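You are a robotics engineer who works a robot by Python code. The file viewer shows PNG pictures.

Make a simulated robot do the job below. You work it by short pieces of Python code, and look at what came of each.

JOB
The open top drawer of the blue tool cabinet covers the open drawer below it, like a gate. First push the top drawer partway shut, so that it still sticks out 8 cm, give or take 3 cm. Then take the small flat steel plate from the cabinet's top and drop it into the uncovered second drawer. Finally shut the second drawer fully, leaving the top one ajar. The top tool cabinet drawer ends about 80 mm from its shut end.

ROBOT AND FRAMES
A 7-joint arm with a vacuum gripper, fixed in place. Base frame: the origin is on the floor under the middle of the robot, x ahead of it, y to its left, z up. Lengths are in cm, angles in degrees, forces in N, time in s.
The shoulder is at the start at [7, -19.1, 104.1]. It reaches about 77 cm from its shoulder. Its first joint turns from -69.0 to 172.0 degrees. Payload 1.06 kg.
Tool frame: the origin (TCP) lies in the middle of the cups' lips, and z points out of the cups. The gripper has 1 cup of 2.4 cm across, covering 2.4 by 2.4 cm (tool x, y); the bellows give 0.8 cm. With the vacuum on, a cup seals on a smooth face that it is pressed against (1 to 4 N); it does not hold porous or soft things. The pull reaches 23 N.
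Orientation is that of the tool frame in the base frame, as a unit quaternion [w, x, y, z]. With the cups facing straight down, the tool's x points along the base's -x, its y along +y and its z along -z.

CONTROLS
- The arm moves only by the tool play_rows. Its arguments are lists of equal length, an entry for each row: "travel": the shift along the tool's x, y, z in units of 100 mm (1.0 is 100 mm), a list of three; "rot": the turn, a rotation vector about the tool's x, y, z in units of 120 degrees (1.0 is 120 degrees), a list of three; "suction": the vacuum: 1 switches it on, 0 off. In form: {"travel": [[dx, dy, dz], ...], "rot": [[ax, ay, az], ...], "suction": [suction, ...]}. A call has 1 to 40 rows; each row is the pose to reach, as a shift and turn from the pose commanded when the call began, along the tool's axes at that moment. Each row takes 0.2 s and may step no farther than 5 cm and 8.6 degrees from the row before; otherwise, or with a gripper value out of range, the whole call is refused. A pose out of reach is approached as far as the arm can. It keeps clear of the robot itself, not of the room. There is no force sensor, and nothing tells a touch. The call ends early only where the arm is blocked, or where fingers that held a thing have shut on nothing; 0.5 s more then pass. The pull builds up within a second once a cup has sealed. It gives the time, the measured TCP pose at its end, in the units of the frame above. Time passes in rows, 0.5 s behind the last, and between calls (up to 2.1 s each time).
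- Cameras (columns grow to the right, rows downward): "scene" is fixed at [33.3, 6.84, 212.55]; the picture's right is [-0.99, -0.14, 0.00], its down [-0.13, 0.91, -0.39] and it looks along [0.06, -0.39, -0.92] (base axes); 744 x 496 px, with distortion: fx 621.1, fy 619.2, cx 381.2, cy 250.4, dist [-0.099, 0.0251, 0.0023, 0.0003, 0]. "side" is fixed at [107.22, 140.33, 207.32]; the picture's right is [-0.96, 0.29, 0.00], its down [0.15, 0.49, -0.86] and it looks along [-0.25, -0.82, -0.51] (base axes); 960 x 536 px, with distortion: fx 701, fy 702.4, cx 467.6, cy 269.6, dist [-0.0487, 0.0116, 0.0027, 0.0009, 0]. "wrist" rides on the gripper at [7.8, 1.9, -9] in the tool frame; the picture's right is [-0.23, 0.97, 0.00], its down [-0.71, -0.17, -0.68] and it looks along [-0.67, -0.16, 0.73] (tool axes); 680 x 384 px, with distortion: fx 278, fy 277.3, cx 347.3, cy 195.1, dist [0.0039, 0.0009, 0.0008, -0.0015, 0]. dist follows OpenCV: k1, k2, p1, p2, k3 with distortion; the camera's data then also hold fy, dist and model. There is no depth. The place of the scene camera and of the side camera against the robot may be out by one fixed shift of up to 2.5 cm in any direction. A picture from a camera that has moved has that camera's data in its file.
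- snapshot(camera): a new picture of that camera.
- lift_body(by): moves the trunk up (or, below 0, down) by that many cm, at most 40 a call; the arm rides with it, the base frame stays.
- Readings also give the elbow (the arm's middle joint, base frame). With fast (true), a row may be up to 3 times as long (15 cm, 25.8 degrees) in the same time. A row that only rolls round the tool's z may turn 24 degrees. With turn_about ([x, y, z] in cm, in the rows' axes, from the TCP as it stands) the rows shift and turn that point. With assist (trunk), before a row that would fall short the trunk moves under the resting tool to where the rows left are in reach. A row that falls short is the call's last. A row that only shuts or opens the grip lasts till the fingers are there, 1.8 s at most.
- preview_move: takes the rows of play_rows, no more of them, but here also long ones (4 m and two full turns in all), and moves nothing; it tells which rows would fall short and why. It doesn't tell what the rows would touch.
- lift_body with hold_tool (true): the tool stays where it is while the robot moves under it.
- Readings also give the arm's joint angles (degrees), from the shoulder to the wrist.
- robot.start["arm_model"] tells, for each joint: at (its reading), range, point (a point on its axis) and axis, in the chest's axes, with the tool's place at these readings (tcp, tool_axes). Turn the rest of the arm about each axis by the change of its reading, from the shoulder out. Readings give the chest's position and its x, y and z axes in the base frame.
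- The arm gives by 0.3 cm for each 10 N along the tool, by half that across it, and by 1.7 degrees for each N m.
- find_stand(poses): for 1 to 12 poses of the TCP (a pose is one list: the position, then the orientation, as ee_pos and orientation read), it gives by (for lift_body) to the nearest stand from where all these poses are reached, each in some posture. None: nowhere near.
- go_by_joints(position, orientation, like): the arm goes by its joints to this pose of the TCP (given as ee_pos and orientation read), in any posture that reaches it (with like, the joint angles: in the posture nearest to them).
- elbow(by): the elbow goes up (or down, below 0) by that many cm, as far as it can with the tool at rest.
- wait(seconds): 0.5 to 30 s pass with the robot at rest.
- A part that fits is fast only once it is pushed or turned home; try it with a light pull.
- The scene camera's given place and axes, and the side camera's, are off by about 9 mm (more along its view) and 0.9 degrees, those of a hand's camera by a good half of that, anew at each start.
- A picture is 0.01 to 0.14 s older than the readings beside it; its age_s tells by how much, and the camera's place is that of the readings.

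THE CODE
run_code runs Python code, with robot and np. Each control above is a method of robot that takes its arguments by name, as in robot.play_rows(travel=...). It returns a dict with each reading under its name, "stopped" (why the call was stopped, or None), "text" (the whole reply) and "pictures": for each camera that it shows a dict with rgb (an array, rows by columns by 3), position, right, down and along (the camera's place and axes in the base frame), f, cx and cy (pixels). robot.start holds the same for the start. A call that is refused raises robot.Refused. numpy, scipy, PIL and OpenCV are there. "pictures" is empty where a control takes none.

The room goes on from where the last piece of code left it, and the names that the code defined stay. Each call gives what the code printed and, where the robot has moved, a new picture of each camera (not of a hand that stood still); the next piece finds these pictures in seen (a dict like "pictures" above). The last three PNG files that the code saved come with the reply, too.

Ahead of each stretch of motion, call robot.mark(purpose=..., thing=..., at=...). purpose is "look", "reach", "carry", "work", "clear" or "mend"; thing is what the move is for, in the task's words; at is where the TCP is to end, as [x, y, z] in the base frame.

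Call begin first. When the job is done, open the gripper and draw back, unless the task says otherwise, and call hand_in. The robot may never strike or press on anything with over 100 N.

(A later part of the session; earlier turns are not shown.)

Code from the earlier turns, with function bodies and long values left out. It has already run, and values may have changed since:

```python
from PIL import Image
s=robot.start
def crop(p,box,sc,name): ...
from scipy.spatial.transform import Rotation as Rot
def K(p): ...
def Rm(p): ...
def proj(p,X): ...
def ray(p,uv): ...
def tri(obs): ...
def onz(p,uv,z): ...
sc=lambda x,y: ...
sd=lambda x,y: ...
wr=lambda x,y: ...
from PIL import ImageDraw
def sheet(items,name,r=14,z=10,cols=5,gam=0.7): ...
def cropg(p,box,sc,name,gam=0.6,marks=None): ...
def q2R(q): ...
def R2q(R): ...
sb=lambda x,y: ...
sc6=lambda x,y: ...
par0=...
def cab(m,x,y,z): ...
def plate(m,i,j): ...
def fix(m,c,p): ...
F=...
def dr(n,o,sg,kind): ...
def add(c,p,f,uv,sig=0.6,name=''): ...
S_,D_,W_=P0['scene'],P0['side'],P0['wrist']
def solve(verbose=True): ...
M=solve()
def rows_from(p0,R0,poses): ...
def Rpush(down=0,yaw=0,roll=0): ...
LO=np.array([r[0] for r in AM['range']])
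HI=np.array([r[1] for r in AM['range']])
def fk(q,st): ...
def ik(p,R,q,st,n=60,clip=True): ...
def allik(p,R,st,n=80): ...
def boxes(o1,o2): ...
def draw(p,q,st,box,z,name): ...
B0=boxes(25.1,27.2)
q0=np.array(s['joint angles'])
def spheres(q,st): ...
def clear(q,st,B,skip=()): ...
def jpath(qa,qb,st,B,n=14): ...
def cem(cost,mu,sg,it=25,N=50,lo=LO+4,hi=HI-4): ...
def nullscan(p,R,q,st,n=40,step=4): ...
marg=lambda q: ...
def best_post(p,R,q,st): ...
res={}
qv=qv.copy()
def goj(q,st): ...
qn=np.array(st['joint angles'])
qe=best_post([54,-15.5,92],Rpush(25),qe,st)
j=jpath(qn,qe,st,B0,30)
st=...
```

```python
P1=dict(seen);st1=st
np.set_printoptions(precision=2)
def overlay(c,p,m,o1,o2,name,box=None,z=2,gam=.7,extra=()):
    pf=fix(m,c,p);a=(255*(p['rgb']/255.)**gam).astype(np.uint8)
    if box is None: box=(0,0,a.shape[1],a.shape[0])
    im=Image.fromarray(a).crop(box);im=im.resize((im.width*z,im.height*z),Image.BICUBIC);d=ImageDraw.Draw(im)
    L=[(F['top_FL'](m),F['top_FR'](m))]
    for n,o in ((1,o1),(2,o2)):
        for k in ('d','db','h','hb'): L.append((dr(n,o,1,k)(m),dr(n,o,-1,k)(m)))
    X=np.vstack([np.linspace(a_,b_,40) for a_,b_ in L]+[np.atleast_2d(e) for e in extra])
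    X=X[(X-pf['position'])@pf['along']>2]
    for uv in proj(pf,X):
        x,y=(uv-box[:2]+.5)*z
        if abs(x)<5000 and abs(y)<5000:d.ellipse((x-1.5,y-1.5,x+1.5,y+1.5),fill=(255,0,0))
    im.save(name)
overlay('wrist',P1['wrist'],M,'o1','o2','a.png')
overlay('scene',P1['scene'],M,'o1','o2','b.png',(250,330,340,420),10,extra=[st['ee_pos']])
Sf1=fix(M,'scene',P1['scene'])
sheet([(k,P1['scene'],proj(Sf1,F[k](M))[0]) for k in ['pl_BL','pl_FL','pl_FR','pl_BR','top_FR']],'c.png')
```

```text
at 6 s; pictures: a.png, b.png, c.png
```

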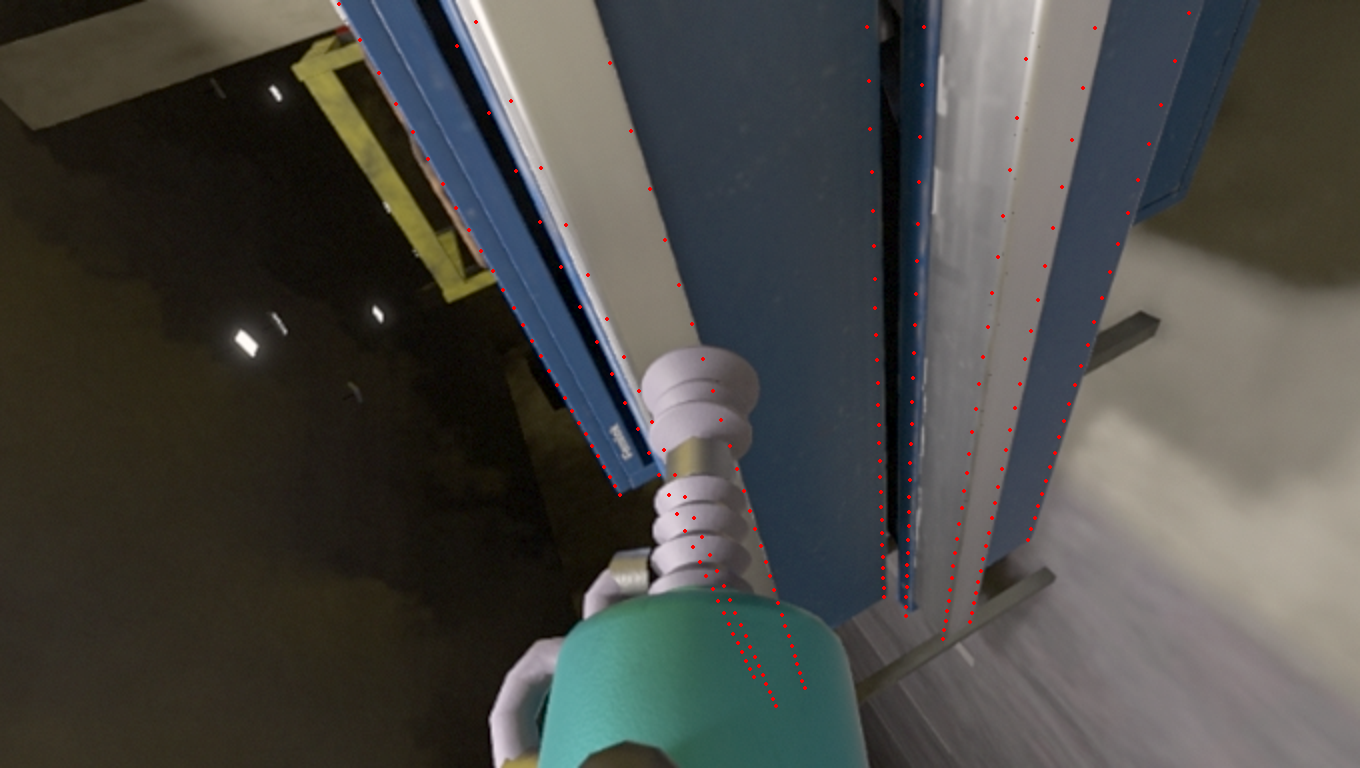

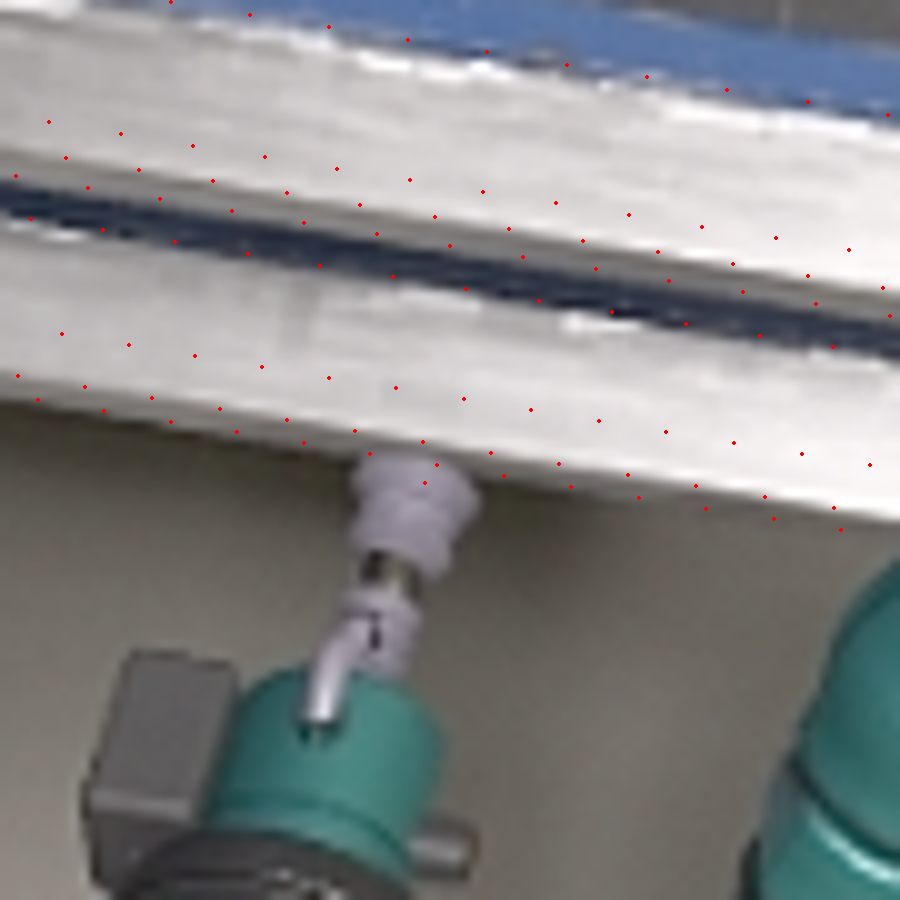

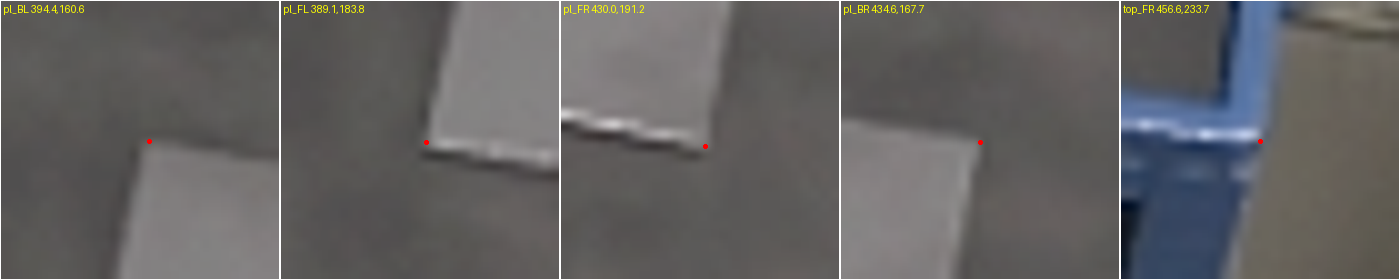

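```python
def play(poses,suc,preview=False,**k):
    global st,cmd
    tr,ro=rows_from(cmd[0],cmd[1],poses)
    suc=[suc]*len(poses) if np.isscalar(suc) else suc
    if preview: return robot.preview_move(travel=tr,rot=ro,suction=suc,**k)['text']
    st=robot.play_rows(travel=tr,rot=ro,suction=suc,**k)
    cmd=(np.array(poses[-1][0],float),poses[-1][1]) if st['stopped'] is None else (np.array(st['ee_pos']),q2R(st['orientation']))
    print(st['text']);return st
def simrows(poses,B,skip=('cup',),q=None,every=3):
    q=np.array(st['joint angles']) if q is None else q
    for i,(p,R) in enumerate(poses):
        q,ok=ik(p,R,q,st)
        if i%every==0 or i==len(poses)-1 or not ok: print(i,np.array(p).round(1),ok,q.round(0),fk(q,st)[2][3].round(0),clear(q,st,B,skip))
    return q
cmd=(np.array([54,-15.5,92.]),Rpush(25))
ys=[-16.3,-17.6,-18.8,-19.6,-20.3,-21.1,-22.3,-23.8,-25.5,-27.2,-28.9,-30.6,-32.2,-33.7,-35,-36,-36.8,-37.3,-37.5]
zs=[91.5,90.9,90.55]+[90.5]*16
push1=[([54,y,z],Rpush(25)) for y,z in zip(ys,zs)]
simrows(push1,boxes(8,27.2))
t=play(push1,0,preview=True);print(t)
if 'row ' not in t:
    robot.mark(purpose='work',thing='top drawer',at=[54,-37.5,90.5])
    play(push1,0)
```

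```text
0 [ 54.  -16.3  91.5] True [ 143.   -0. -138.   84.   98. -109.   67.] [ 36. -17. 114.] (14.07, 'body', 'h2')
3 [ 54.  -19.6  90.5] True [ 143.    4. -140.   88.   95. -107.   67.] [ 36. -19. 114.] (11.77, 'body', 'h2')
6 [ 54.  -22.3  90.5] True [ 145.    8. -142.   91.   93. -105.   67.] [ 35. -21. 114.] (11.09, 'box', 'h2')
9 [ 54.  -27.2  90.5] True [ 147.   14. -146.   95.   89. -102.   65.] [ 35. -25. 115.] (10.44, 'box', 'd2')
12 [ 54.  -32.2  90.5] True [ 147.   22. -147.   97.   82. -101.   63.] [ 34. -29. 115.] (9.15, 'body', 'h1')
15 [ 54.  -36.   90.5] True [ 146.   28. -147.   97.   76. -101.   60.] [ 33. -32. 114.] (5.36, 'body', 'h1')
18 [ 54.  -37.5  90.5] True [ 146.   30. -147.   96.   73. -101.   58.] [ 32. -33. 113.] (3.87, 'body', 'h1')
every row is in reach
at 6 s; pictures: scene, wrist, side
```

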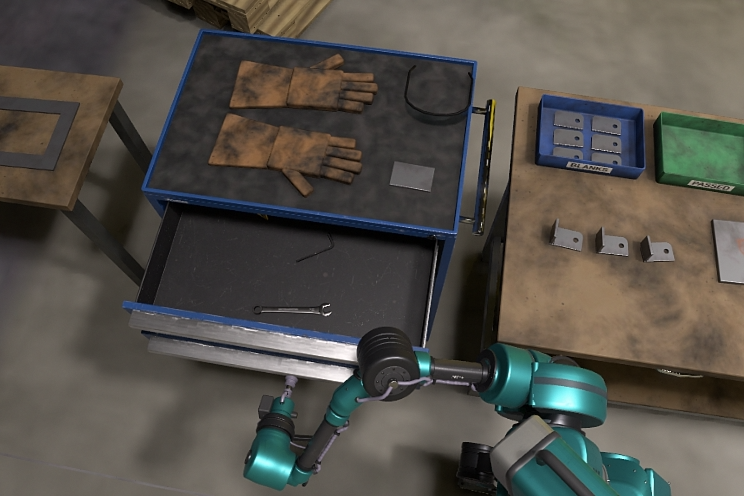

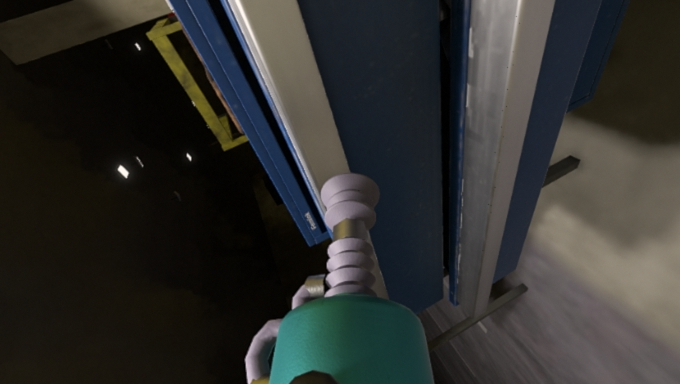

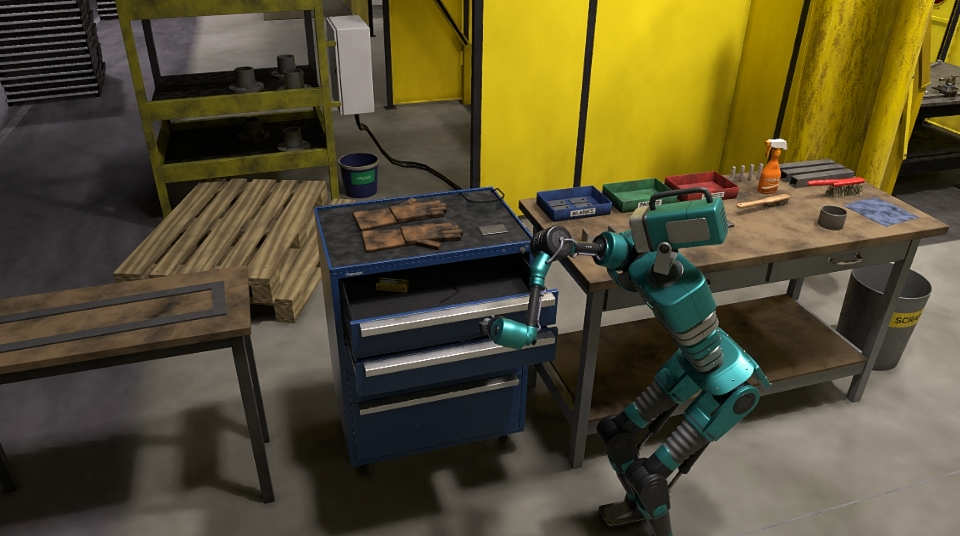

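```python
robot.mark(purpose='work',thing='top drawer',at=[54,-37.5,90.5])
play(push1,0);
```

```text
time_s: 9.9
ee_pos: [54.0, -37.26, 90.55]
orientation: [-0.001, -0.002, 0.843, -0.538]
joint angles: [142.5, 33.4, -140.6, 96.5, 69.2, -105.7, 57.0]
elbow: [32.5, -34.16, 111.93]
joints allow a turn about the tool's z of: [120.0, -230.0]
trunk travel left (down, up): [-33.6, 15.7]
chest position: [5.19, 0.1, 105.21]
chest axes: [[0.8602, -0.0002, -0.5099], [0.0, 1.0, -0.0005], [0.5099, 0.0004, 0.8602]]
at 10 s; pictures: scene, wrist, side
```

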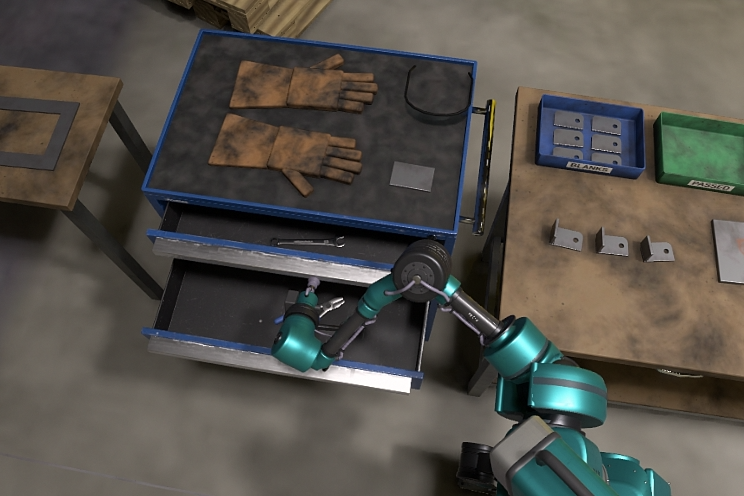

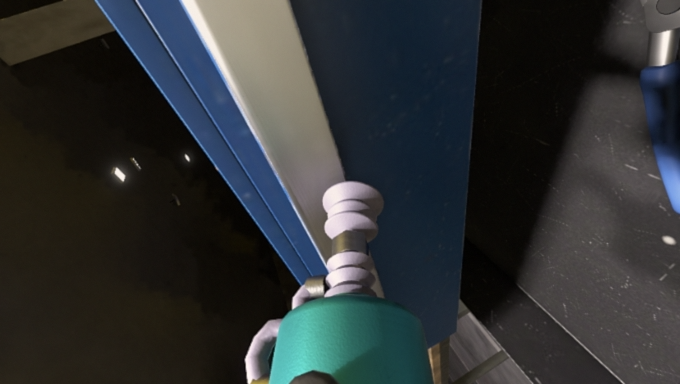

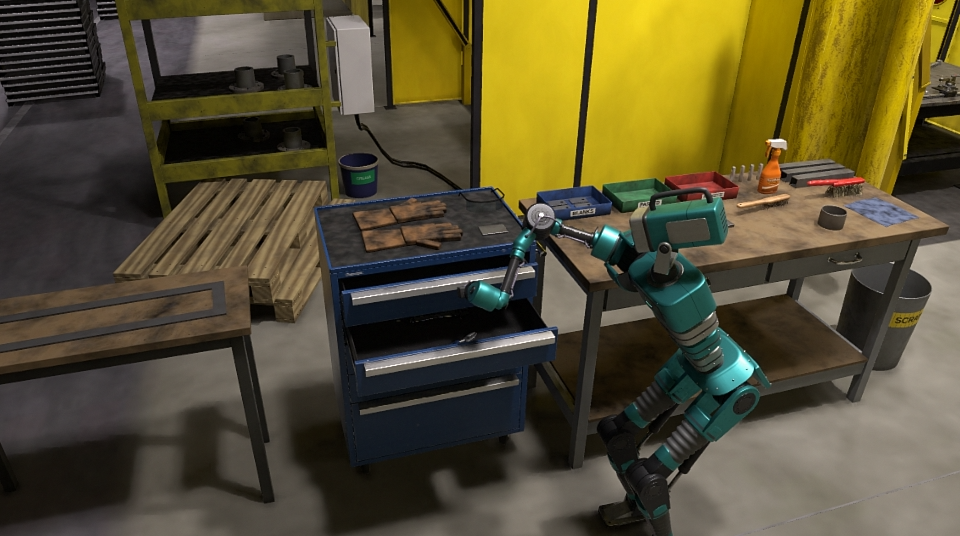

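```python
P2=dict(seen);st2=st
overlay('wrist',P2['wrist'],M,8.3,'o2','a.png')
cropg(P2['scene'],(130,200,460,410),4,'b.png')
it=[]
for c in ('scene','side'):
    for sg in (1,-1):
        for k in ('d','h'): it.append((f'{c}{sg}{k}',P2[c],proj(fix(M,c,P2[c]),dr(1,8,sg,k)(M))[0]))
sheet(it,'c.png',cols=4)
```

```text
at 10 s; pictures: a.png, b.png, c.png
```

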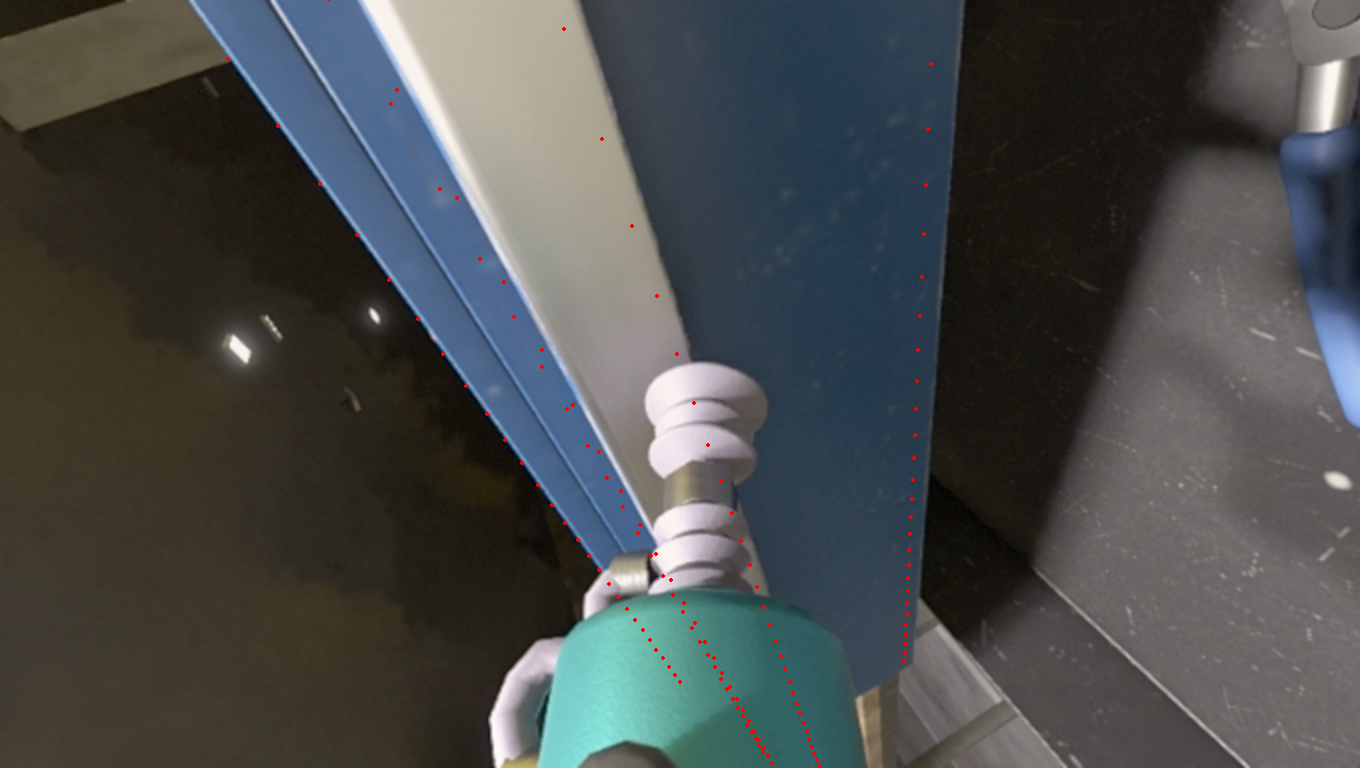

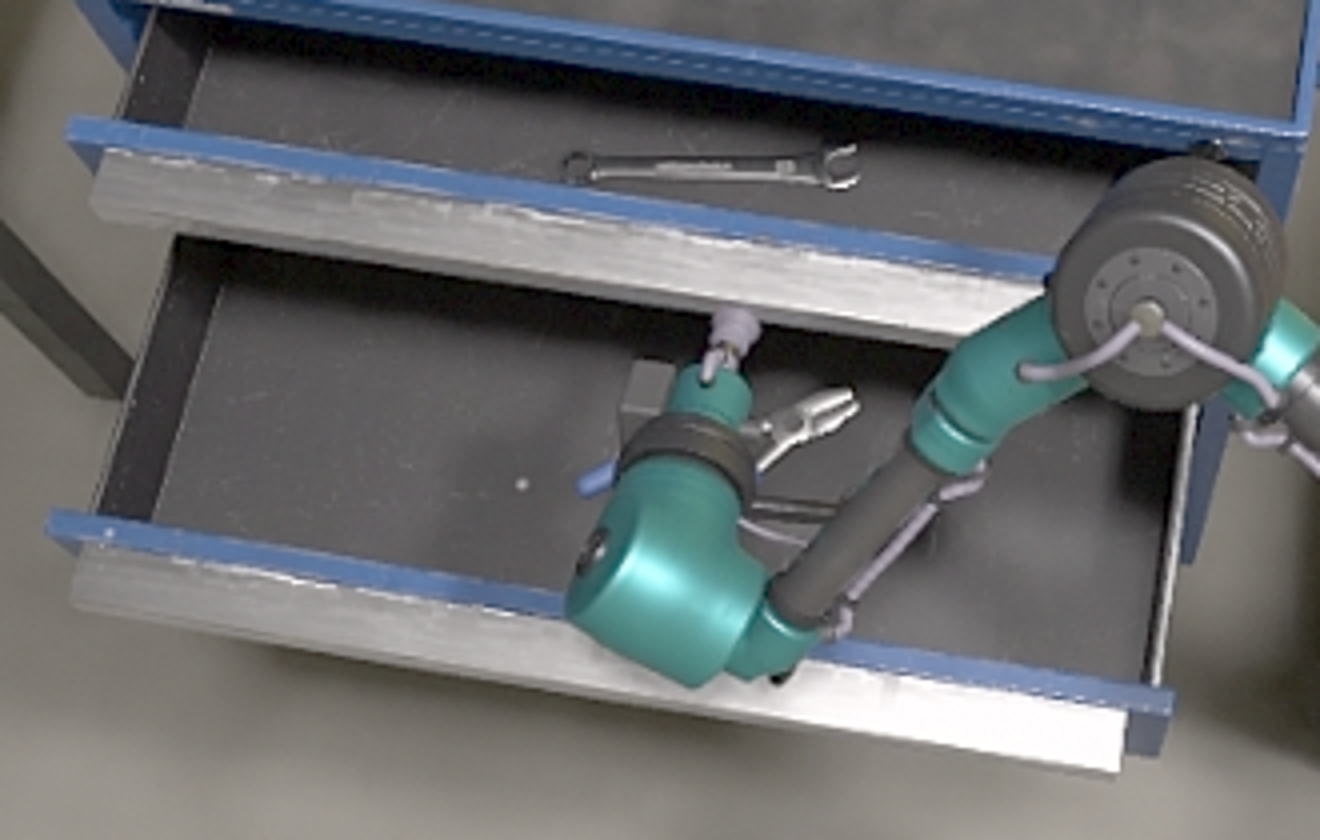

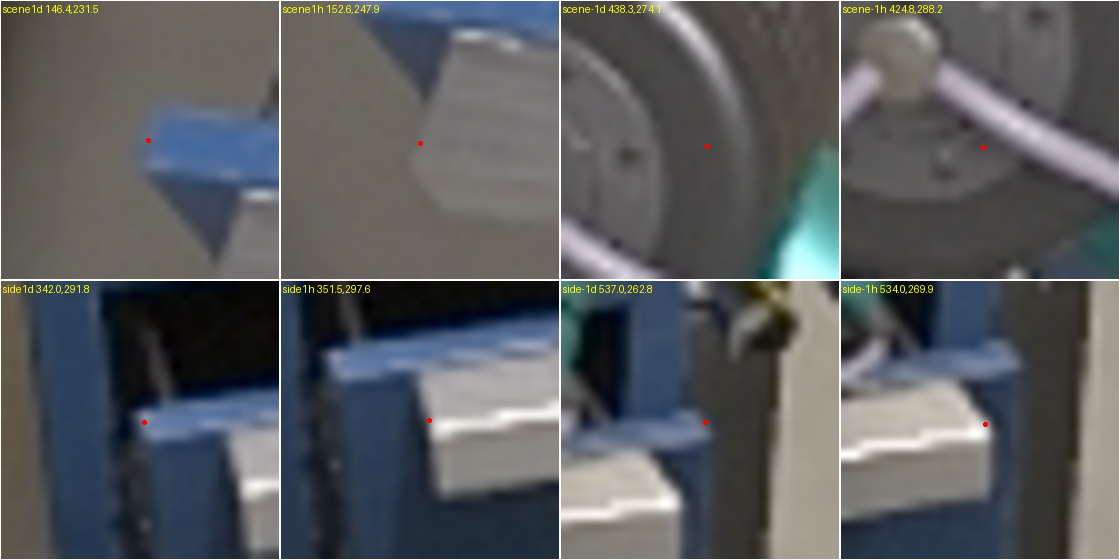

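```python
par0['o1b']=8.7
add('scene',P2['scene'],dr(1,'o1b',1,'d'),(145.7,234.3),name='d1bL')
add('side',P2['side'],dr(1,'o1b',1,'d'),(342.2,293.7),name='d1bL');add('side',P2['side'],dr(1,'o1b',-1,'d'),(537.6,264.2),name='d1bR')
add('side',P2['side'],dr(1,'o1b',1,'h'),(351.7,298.9),name='h1bL');add('side',P2['side'],dr(1,'o1b',-1,'h'),(534.5,270.8),name='h1bR')
add('scene',P1['scene'],'pl_FR',(430,191.2));add('scene',P1['scene'],'pl_BR',(434.6,167.6));add('scene',P1['scene'],'top_FR',(456.6,233.6))
tcp1=np.array(st1['ee_pos']);add('scene',P1['scene'],lambda m:tcp1,(291.5,378),1,'tcp1')
nl=0
def addline(c,p,fa,fb,uv,sig=1.2,name=''):
    global nl
    k='t%d'%nl;nl+=1
    pf=fix(M,c,p);m=dict(M);m.update({a:b for a,b in par0.items() if a not in M})
    T=np.linspace(0,1,200);X=np.array([fa(m)*(1-t)+fb(m)*t for t in T]);ok=(X-pf['position'])@pf['along']>2
    par0[k]=T[ok][np.linalg.norm(proj(pf,X[ok])-uv,axis=1).argmin()]
    add(c,p,lambda m:fa(m)*(1-m[k])+fb(m)*m[k],uv,sig,name)
def dl(p,n,o,kind,uvs,sig=1.2):
    for uv in uvs: addline('wrist',p,dr(n,o,1,kind),dr(n,o,-1,kind),wr(*uv),sig,f'L{n}{o}{kind}')
w1,w2=P1['wrist'],P2['wrist']
dl(w1,1,'o1','hb',[(598,10),(699,335)]);dl(w1,1,'o1','h',[(478,20),(622,350)],2.5);dl(w1,1,'o1','db',[(879,30),(886,500)])
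dl(w1,2,'o2','hb',[(1108,10),(990,550)]);dl(w1,2,'o2','h',[(1040,10),(970,480)],2)
dl(w2,1,'o1b','hb',[(581,10),(688,350)]);dl(w2,1,'o1b','db',[(962,20),(920,590)]);dl(w2,1,'o1b','h',[(366,10),(640,500)],4)
add('wrist',w1,'top_FL',wr(620,494),1)
for uv in [(196,10),(598,560)]: addline('wrist',w2,F['top_FL'],F['top_FR'],wr(*uv),1.2,'rim')
M=solve();print(plate(M,0,0))
Sf=fix(M,'scene',S_);Df=fix(M,'side',D_)
b4=lambda x,y:((x+.5)/4+130-.5,(y+.5)/4+200-.5)
for uv in [(858,405),(760,472),(580,490)]: print('pliers',onz(Sf,b4(*uv),70))
from scipy.interpolate import CubicSpline,PchipInterpolator
def path(way,vmax=3.6,wmax=6.5,ramp=3,endramp=3):
    P=np.array([w[0] for w in way],float);Rb=way[0][1]
    V=np.array([np.degrees(Rot.from_matrix(Rb.T@w[1]).as_rotvec()) for w in way])
    u=np.r_[0,np.cumsum(np.maximum(np.linalg.norm(np.diff(P,axis=0),axis=1)/vmax,np.linalg.norm(np.diff(V,axis=0),axis=1)/wmax))]
    f=PchipInterpolator(u,np.c_[P,V]);U=np.linspace(0,u[-1],400);D=np.diff(f(U),axis=0)
    S=np.r_[0,np.cumsum(np.maximum(np.linalg.norm(D[:,:3],axis=1)/vmax,np.linalg.norm(D[:,3:],axis=1)/wmax))]
    n=2
    while True:
        v=np.array([min(1,(i+1)/(ramp+1),(n-i)/(endramp+1)) for i in range(n)])
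        if v.sum()>=S[-1]:break
        n+=1
    Z=f(np.interp(np.cumsum(v)/v.sum()*S[-1],S,U))
    return [(z[:3],Rb@Rot.from_rotvec(np.radians(z[3:])).as_matrix()) for z in Z]
pc=plate(M,0,0)
Rg=Rpush(90,0,-15)
toplate=path([cmd,([53.3,-34.6,93.5],Rpush(30)),([50,-37.5,100],Rpush(46,0,-3)),([43,-51,103.5],Rpush(72,0,-10)),([pc[0],pc[1],100.5],Rg)])
simrows(toplate,boxes(8.75,27.2),skip=(),every=1);print(play(toplate,0,preview=True))
```

```text
wrist tcp [ 1.11 -0.11]
   wrist L1o1hb [ 1.37 -0.37]
   wrist L1o1h [ 1.68 -0.7 ]
   wrist L1o1h [ 1.22 -0.52]
   wrist L1o1bhb [-1.16  0.34]
   wrist L1o1bh [-2.31  1.25]
   wrist L1o1bh [-3.65  1.87]
   wrist rim [-1.2   0.81]
cost 15.739146402757939 177
x0=60.08±0.12, y0=-49.07±0.10, yaw=0.03±0.15, W=34.00±0.10, D=45.93±0.22, zt=96.62±0.10, w=31.51±0.10, wh=29.15±0.09, z1=92.89±0.13, z2=80.31±0.18, hh=12.38±0.13, hd=3.40±0.10, hz=0.31±0.11, hl=2.40±0.06, o1=25.09±0.12, o2=27.24±0.14, px=-23.10±0.08, py=-12.30±0.14, pz=96.38±0.16, pa=-2.62±0.43, pl=4.42±0.04, pw=2.95±0.04, zb=12.05±0.40, z5=42.03±0.41, scene_tx=0.14±0.50, scene_rx=-0.05±0.21, scene_ty=-0.30±0.50, scene_ry=0.21±0.19, scene_tz=-0.06±0.58, scene_rz=0.70±0.14, side_tx=-0.04±0.51, side_rx=0.10±0.14, side_ty=0.33±0.52, side_ry=-0.15±0.14, side_tz=-0.03±0.64, side_rz=0.39±0.09, wrist_tx=0.07±0.08, wrist_rx=0.19±0.11, wrist_ty=-0.28±0.08, wrist_ry=0.12±0.13, wrist_tz=0.10±0.15, wrist_rz=-0.28±0.16, sh_x=-0.01±0.53, sh_y=-0.43±0.59, sh_z=-0.43±0.60, o1b=8.75±0.12, t0=0.71±0.00, t1=0.56±0.00, t2=0.72±0.00, t3=0.57±0.00, t4=0.64±0.00, t5=0.21±0.01, t6=0.65±0.00, t7=0.17±0.01, t8=0.66±0.00, t9=0.33±0.01, t10=0.72±0.00, t11=0.62±0.00, t12=0.65±0.00, t13=0.19±0.01, t14=0.73±0.00, t15=0.56±0.01, t16=0.71±0.00, t17=0.30±0.00
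[ 36.98 -61.38  96.38]
pliers [ 49.27 -39.73  70.  ]
pliers [ 54.29 -34.66  70.  ]
pliers [ 64.69 -31.85  70.  ]
0 [ 53.9 -36.8  91. ] True [ 143.   34. -140.   97.   70. -106.   57.] [ 32. -34. 112.] (-0.28, 'cup', 'h1')
1 [ 53.7 -35.4  92.1] True [ 145.   33. -138.   98.   72. -107.   57.] [ 32. -34. 113.] (1.07, 'cup', 'h1')
2 [ 53.  -34.7  94.3] True [ 148.   35. -135.  101.   76. -108.   55.] [ 31. -35. 114.] (2.47, 'cup', 'h1')
3 [ 51.8 -35.6  97.3] True [ 154.   40. -133.  104.   79. -108.   51.] [ 28. -37. 116.] (4.29, 'cup', 'h1')
4 [ 50.4 -37.   99.5] True [ 159.   46. -131.  106.   82. -107.   45.] [ 26. -39. 117.] (6.24, 'cup', 'h1')
5 [ 49.  -38.9 100.9] True [ 162.   52. -130.  107.   84. -107.   39.] [ 23. -41. 116.] (7.46, 'cup', 'd1')
6 [ 47.4 -41.8 102. ] True [ 166.   58. -129.  107.   85. -107.   31.] [ 21. -43. 116.] (8.4, 'cup', 'd1')
7 [ 46.  -44.9 102.8] True [ 169.   64. -129.  104.   86. -107.   23.] [ 18. -45. 115.] (6.96, 'cup', 'cab')
8 [ 44.5 -48.  103.3] True [ 170.   69. -125.  101.   87. -108.   14.] [ 17. -46. 113.] (5.54, 'cup', 'gloves')
9 [ 42.9 -51.1 103.5] True [ 170.   73. -122.   96.   87. -110.    6.] [ 15. -47. 112.] (3.76, 'cup', 'gloves')
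10 [ 41.2 -54.2 103.2] True [ 170.   77. -120.   91.   88. -111.   -3.] [ 14. -48. 110.] (3.72, 'cup', 'gloves')
11 [ 39.5 -57.2 102.4] True [ 170.   79. -118.   85.   89. -111.  -11.] [ 13. -48. 110.] (4.33, 'cup', 'gloves')
12 [ 38.2 -59.3 101.5] True [ 170.   80. -118.   79.   90. -111.  -18.] [ 13. -48. 109.] (4.43, 'cup', 'cab')
13 [ 37.4 -60.7 100.9] True [ 170.   81. -118.   75.   91. -111.  -22.] [ 13. -48. 109.] (3.76, 'cup', 'cab')
14 [ 37.  -61.4 100.5] True [ 169.   81. -118.   73.   91. -111.  -24.] [ 13. -48. 109.] (3.4, 'cup', 'cab')
every row is in reach
at 10 s; pictures: scene, wrist, side
```

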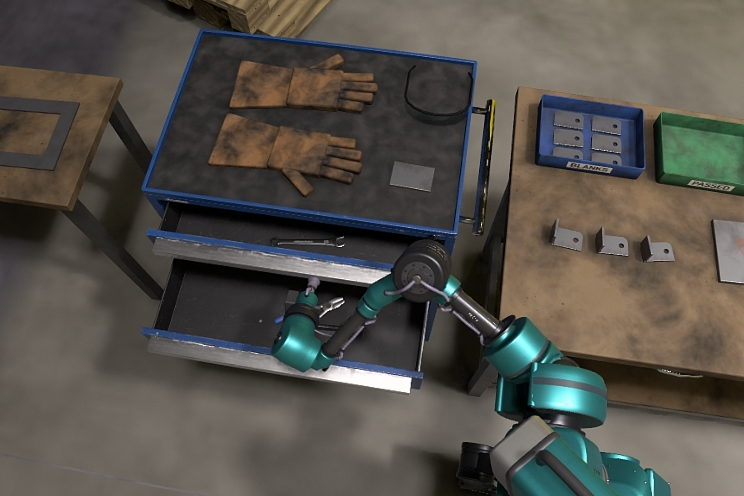

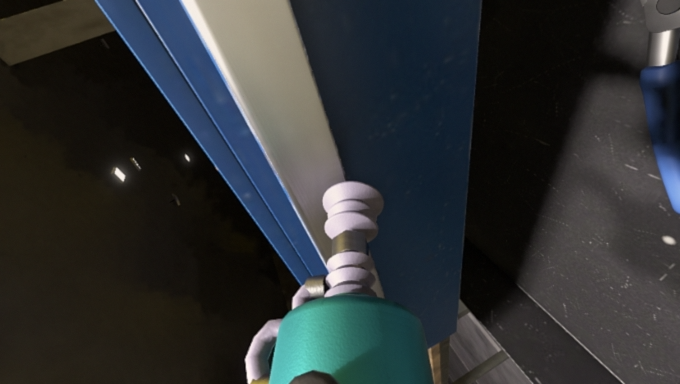

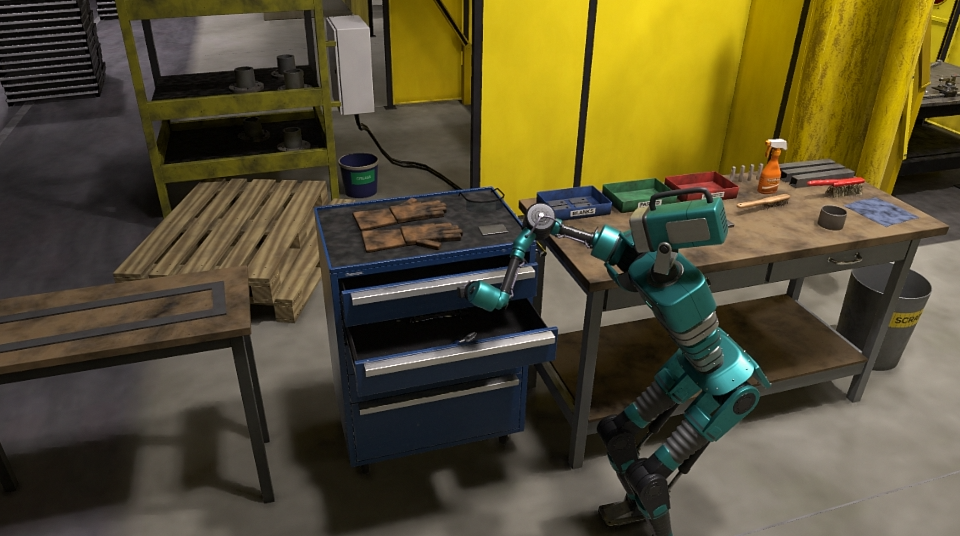

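```python
toplate[0]=(np.array([54,-36.5,90.75]),toplate[0][1]);toplate[1]=(np.array([53.7,-35,92.]),toplate[1][1])
robot.mark(purpose='reach',thing='small flat steel plate',at=[float(pc[0]),float(pc[1]),96.4])
play(toplate,0);
```

```text
time_s: 13.3
ee_pos: [36.93, -61.51, 100.36]
orientation: [0.0, -0.131, 0.991, 0.002]
joint angles: [151.5, 82.0, -96.8, 73.5, 87.2, -113.9, -24.3]
elbow: [13.13, -48.47, 107.93]
joints allow a turn about the tool's z of: [190.0, -140.0]
trunk travel left (down, up): [-33.6, 15.7]
chest position: [5.18, 0.05, 105.28]
chest axes: [[0.8607, 0.0, -0.5092], [0.0, 1.0, 0.0], [0.5092, 0.0, 0.8607]]
at 13 s; pictures: scene, wrist, side
```

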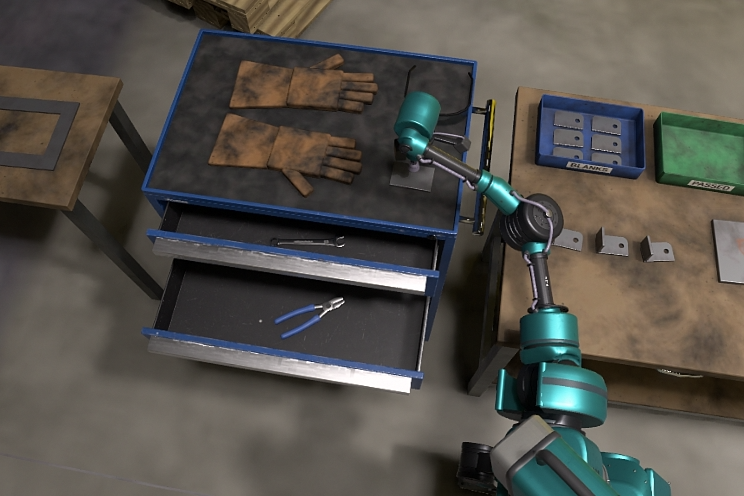

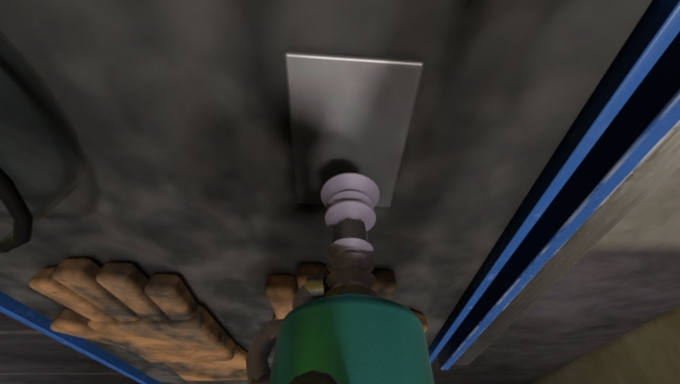

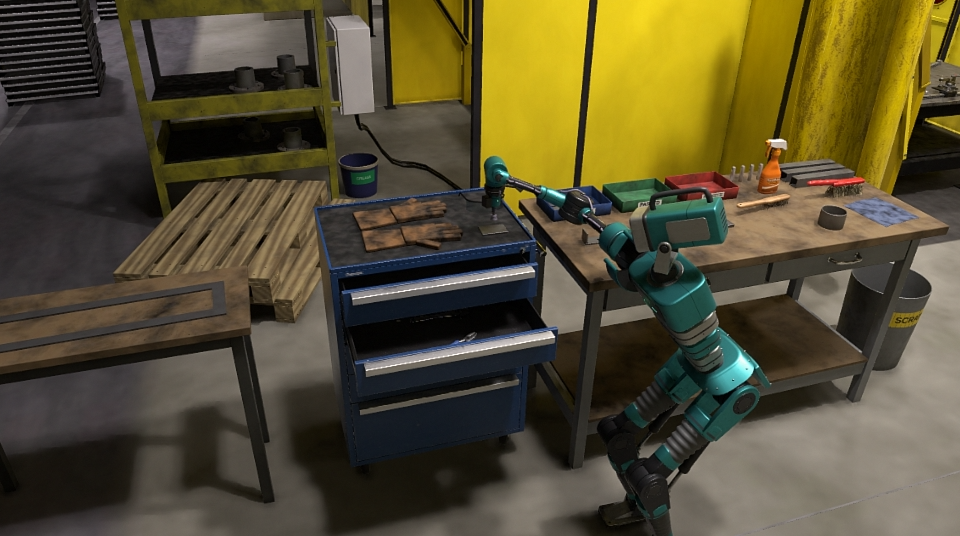

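```python
P3=dict(seen);st3=st;w3=P3['wrist']
obs=dict(pl_BR=(286,54),pl_FR=(423,64),pl_FL=(391,207),pl_BL=(297,203))
sheet([(k,w3,uv) for k,uv in obs.items()]+[('tcp',P3['side'],proj(Df,st['ee_pos'])[0])]+[(k,w3,proj(fix(M,'wrist',w3),F[k](M))[0]) for k in obs],'a.png')
cropg(P3['scene'],(130,200,460,410),4,'b.png')
cropg(P3['side'],(330,260,570,400),5,'c.png',gam=.5)
```

```text
at 13 s; pictures: a.png, b.png, c.png
```

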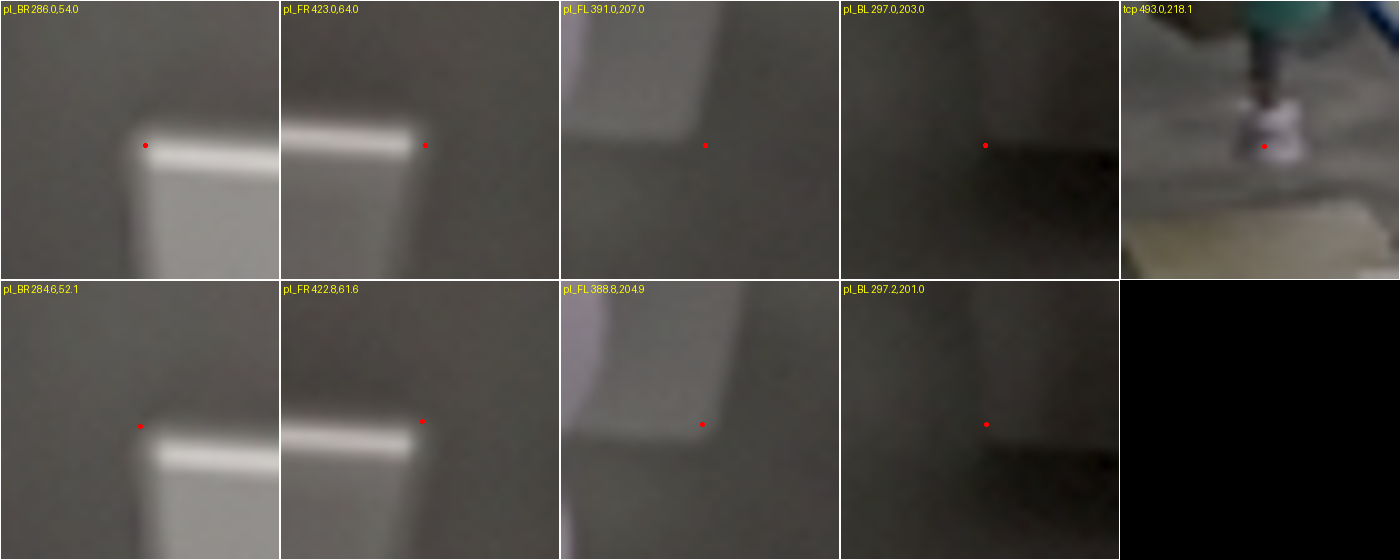

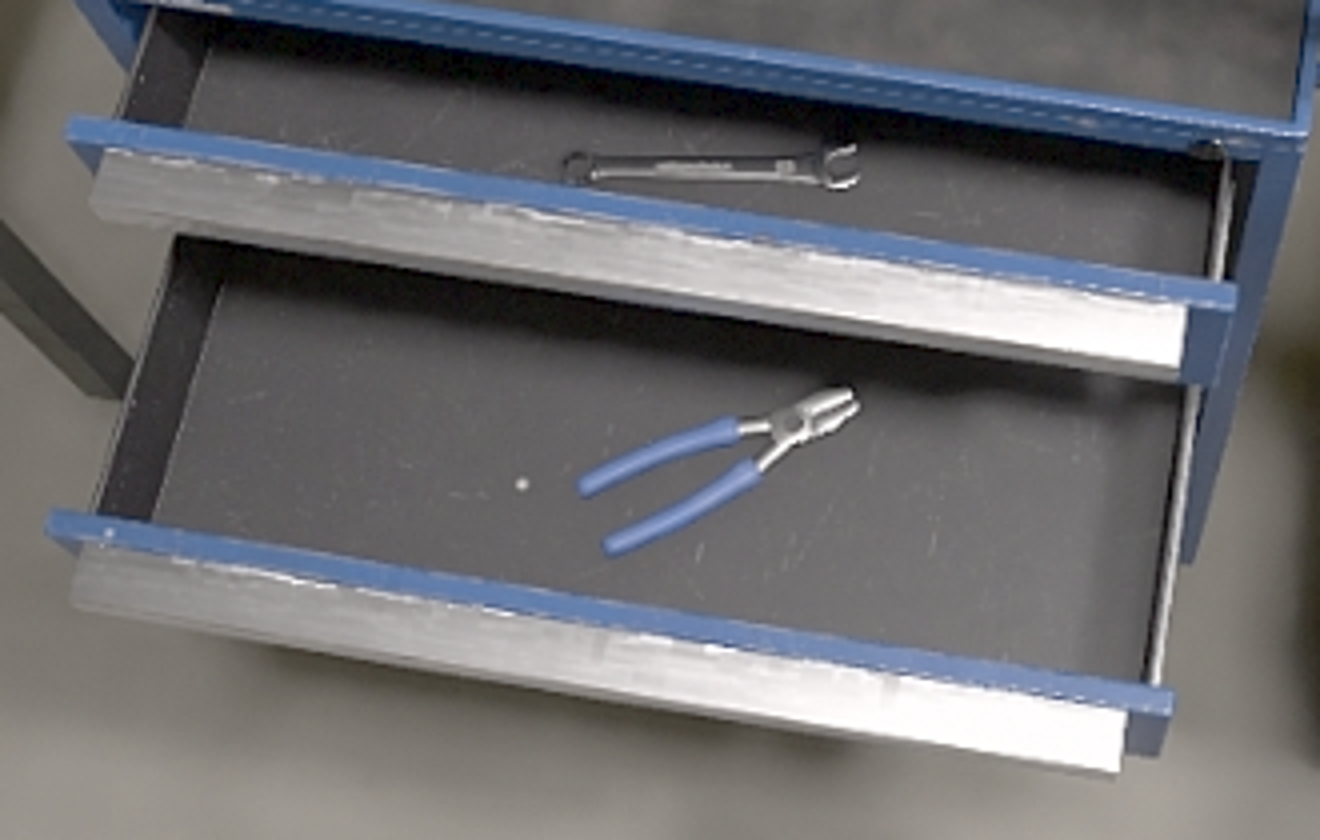

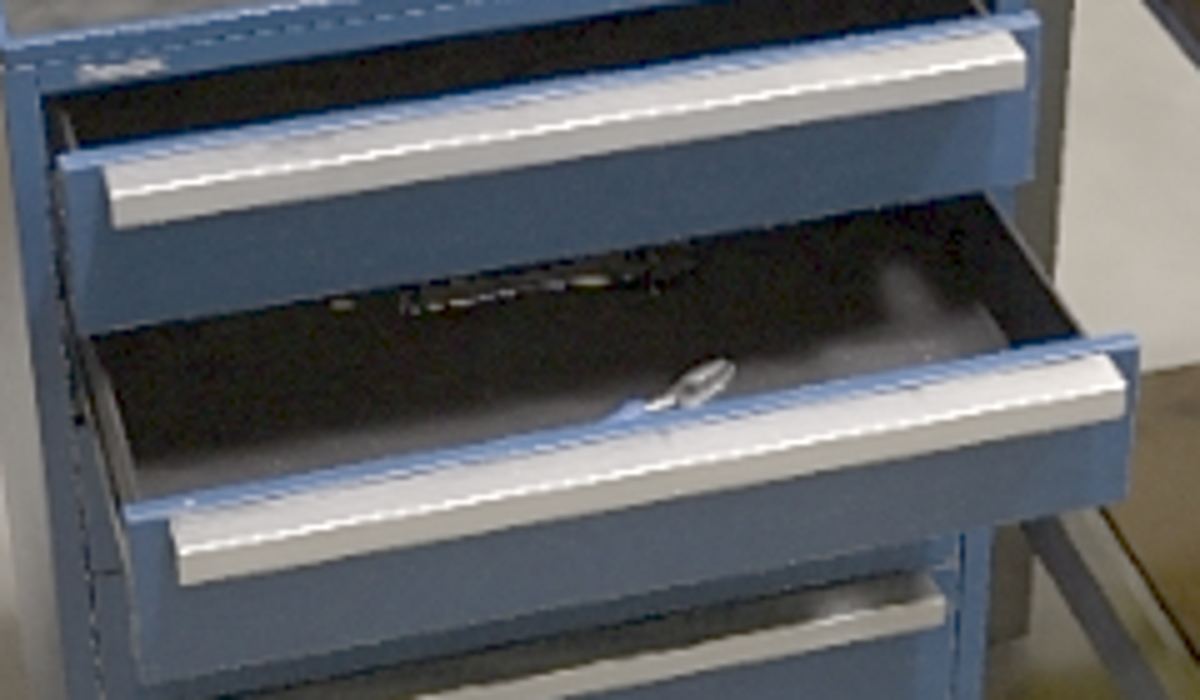

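```python
for k,uv in dict(pl_BR=(285.8,54.8),pl_FR=(422.3,63.8),pl_FL=(390,206.5),pl_BL=(297,202.6)).items(): add('wrist',w3,k,uv,1)
tcp3=np.array(st3['ee_pos']);add('side',P3['side'],lambda m:tcp3,(493.5,218.4),.6,'tcp3')
M=solve(False);pc=plate(M,0,0);print(pc,{k:round(M[k],2) for k in ['y0','zt','z1','z2','hh','o1b','o2','pl','pw','pa']})
Sf=fix(M,'scene',S_);Df=fix(M,'side',D_);Wf=fix(M,'wrist',W_)
c5=lambda x,y:((x+.5)/5+330-.5,(y+.5)/5+260-.5)
print('pliers tip',tri([(Sf,b4(855,398)),(Df,c5(728,364))]))
print('hex',tri([(Sf,(332.5,246)),(Df,(458.4,290.6)),(Wf,(308.8,146.8))]))
print('inner front',onz(Sf,b4(900,651),M['z2']),'side wall top',onz(Sf,b4(1160,650),79),'floor edge',onz(Sf,b4(1140,670),69.4))
down=[([pc[0],pc[1],z],Rg) for z in (99.3,98,97,96.4,96.0,95.75)]
q=simrows(down,boxes(8.75,27.2))
def boxes_open(o1,o2):
    B=boxes(o1,o2);del B['d2']
    B.update(d2f=([28.5,-50.8+o2,68],[91.5,-49+o2,80.4]),d2s=([28.5,-49,68],[30.6,-49+o2,79.5]),d2b=([28.5,-49,68],[91.5,-49+o2,69.4]))
    return B
carry=path([down[-1],([37.2,-60.6,99],Rg),([39,-52,101],Rg),([42,-38,99.5],Rg),([43,-29.8,94],Rg),([43.2,-29,86],Rg),([43.2,-29,74],Rg)],vmax=3.2)
simrows(carry,boxes_open(8.75,27.2),skip=(),q=q,every=1)
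print(play(down+carry,1,preview=True))
```

```text
[ 37.06 -61.37  96.45] {'y0': np.float64(-49.04), 'zt': np.float64(96.64), 'z1': np.float64(92.92), 'z2': np.float64(80.34), 'hh': np.float64(12.37), 'o1b': np.float64(8.75), 'o2': np.float64(27.23), 'pl': np.float64(4.42), 'pw': np.float64(2.95), 'pa': np.float64(-2.55)}
pliers tip (array([ 49.55, -40.07,  70.26]), [0.0, 0.0])
hex (array([ 52.94, -48.53,  82.02]), [0.06, 0.03, 0.05])
inner front [ 43.4  -23.02  80.34] side wall top [ 29.57 -25.59  79.  ] floor edge [ 30.3  -26.53  69.4 ]
0 [ 37.1 -61.4  99.3] True [ 150.   83.  -98.   74.   88. -112.  -24.] [ 13. -49. 107.] (5.01, 'box', 'gloves')
3 [ 37.1 -61.4  96.4] True [ 148.   85.  -99.   77.   88. -108.  -23.] [ 12. -49. 106.] (2.68, 'box', 'gloves')
5 [ 37.1 -61.4  95.8] True [ 147.   85. -100.   78.   88. -107.  -23.] [ 12. -49. 106.] (2.24, 'box', 'gloves')
0 [ 37.1 -61.3  96.5] True [ 148.   85.  -99.   77.   88. -108.  -23.] [ 12. -49. 106.] (-0.56, 'cup', 'cab')
1 [ 37.1 -61.   98.1] True [ 149.   84.  -98.   77.   88. -110.  -23.] [ 12. -49. 107.] (1.0, 'cup', 'cab')
2 [ 37.4 -59.5  99.7] True [ 151.   83.  -97.   79.   89. -113.  -19.] [ 13. -49. 107.] (2.63, 'cup', 'cab')
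3 [ 38.1 -56.4 100.6] True [ 151.   84.  -96.   86.   92. -115.  -13.] [ 12. -49. 107.] (3.46, 'cup', 'cab')
4 [ 38.7 -53.4 101. ] True [ 152.   83.  -96.   92.   95. -115.   -6.] [ 12. -49. 107.] (3.85, 'cup', 'cab')
5 [ 39.4 -50.3 101. ] True [ 152.   83.  -96.   97.   97. -114.    1.] [ 13. -49. 107.] (3.87, 'cup', 'cab')
6 [ 40.1 -47.2 100.8] True [ 151.   82.  -96.  102.  100. -113.    7.] [ 13. -49. 108.] (4.03, 'cup', 'cab')
7 [ 40.8 -44.1 100.5] True [ 151.   80.  -96.  106.  102. -111.   13.] [ 14. -48. 108.] (5.5, 'cup', 'cab')
8 [ 41.5 -41.  100. ] True [ 150.   78.  -96.  109.  104. -109.   18.] [ 15. -48. 108.] (6.65, 'cup', 'd1')
9 [ 42.  -37.9  99.5] True [ 149.   76.  -96.  113.  105. -107.   24.] [ 16. -48. 109.] (6.44, 'cup', 'd1')
10 [ 42.4 -34.9  98.4] True [ 148.   74.  -97.  116.  106. -104.   29.] [ 17. -47. 109.] (5.73, 'cup', 'h1')
11 [ 42.7 -32.2  96.9] True [ 146.   71.  -98.  119.  105. -101.   33.] [ 18. -47. 109.] (5.69, 'cup', 'h1')
12 [ 43.  -30.   94.6] True [144.  70. -99. 122. 103. -97.  37.] [ 19. -46. 109.] (6.16, 'cup', 'h1')
13 [ 43.1 -29.4  91.5] True [ 140.   70. -101.  123.  100.  -92.   38.] [ 19. -46. 108.] (6.24, 'cup', 'h1')
14 [ 43.2 -29.1  88.3] True [ 137.   70. -104.  124.   95.  -88.   39.] [ 20. -46. 107.] (5.77, 'elbow', 'cab')
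15 [ 43.2 -29.   85.1] True [ 133.   70. -106.  125.   91.  -84.   39.] [ 20. -46. 106.] (5.05, 'elbow', 'cab')
16 [ 43.2 -29.   82. ] True [ 129.   69. -109.  124.   87.  -80.   40.] [ 20. -46. 105.] (4.0, 'flange', 'h1')
17 [ 43.2 -29.   78.8] True [ 126.   68. -111.  123.   83.  -75.   40.] [ 21. -46. 104.] (3.57, 'elbow', 'cab')
18 [ 43.2 -29.   76.4] True [ 123.   67. -112.  121.   80.  -72.   41.] [ 21. -46. 104.] (2.95, 'box', 'd2f')
19 [ 43.2 -29.   74.8] True [ 121.   66. -113.  120.   78.  -70.   41.] [ 21. -46. 103.] (2.15, 'box', 'd2f')
20 [ 43.2 -29.   74. ] True [ 120.   66. -114.  120.   77.  -69.   41.] [ 22. -46. 103.] (1.9, 'box', 'd2f')
every row is in reach
at 13 s; pictures: scene, wrist, side
```

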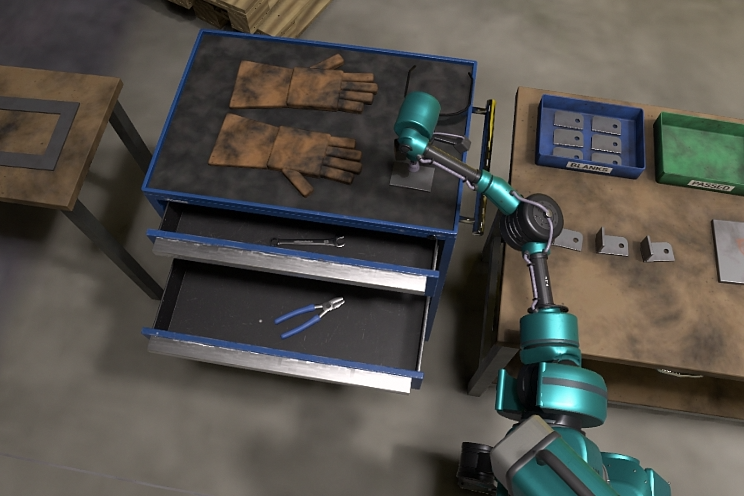

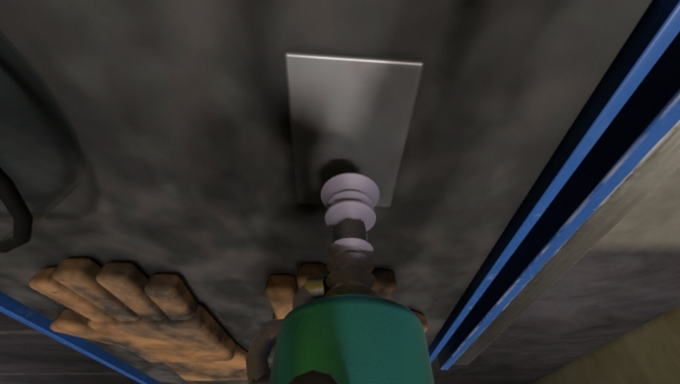

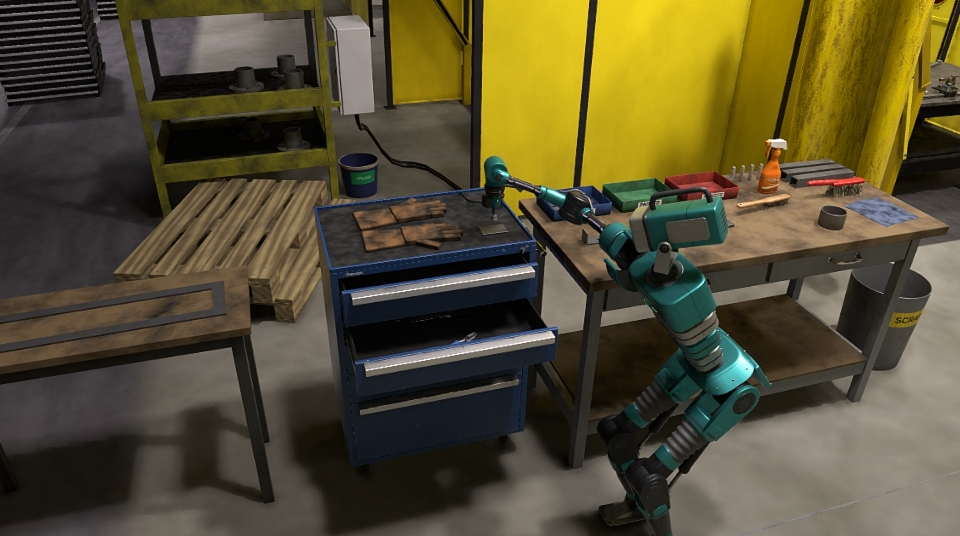

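```python
gx,gy=float(pc[0])+.03,float(pc[1])+.1
down=[([gx,gy,z],Rg) for z in (99.3,98,97,96.4,96.05,95.85)]
robot.mark(purpose='reach',thing='small flat steel plate',at=[gx,gy,95.85])
play(down,[0,0,1,1,1,1]);
```

```text
time_s: 14.8
ee_pos: [37.12, -61.36, 96.54]
orientation: [0.003, -0.129, 0.992, -0.001]
joint angles: [146.4, 85.1, -97.8, 77.5, 88.2, -107.6, -22.9]
elbow: [12.2, -48.65, 106.5]
joints allow a turn about the tool's z of: [190.0, -150.0]
trunk travel left (down, up): [-33.6, 15.7]
chest position: [5.1, 0.17, 105.35]
chest axes: [[0.8611, -0.0004, -0.5084], [0.0, 1.0, -0.0007], [0.5084, 0.0006, 0.8611]]
at 15 s; pictures: scene, wrist, side
```

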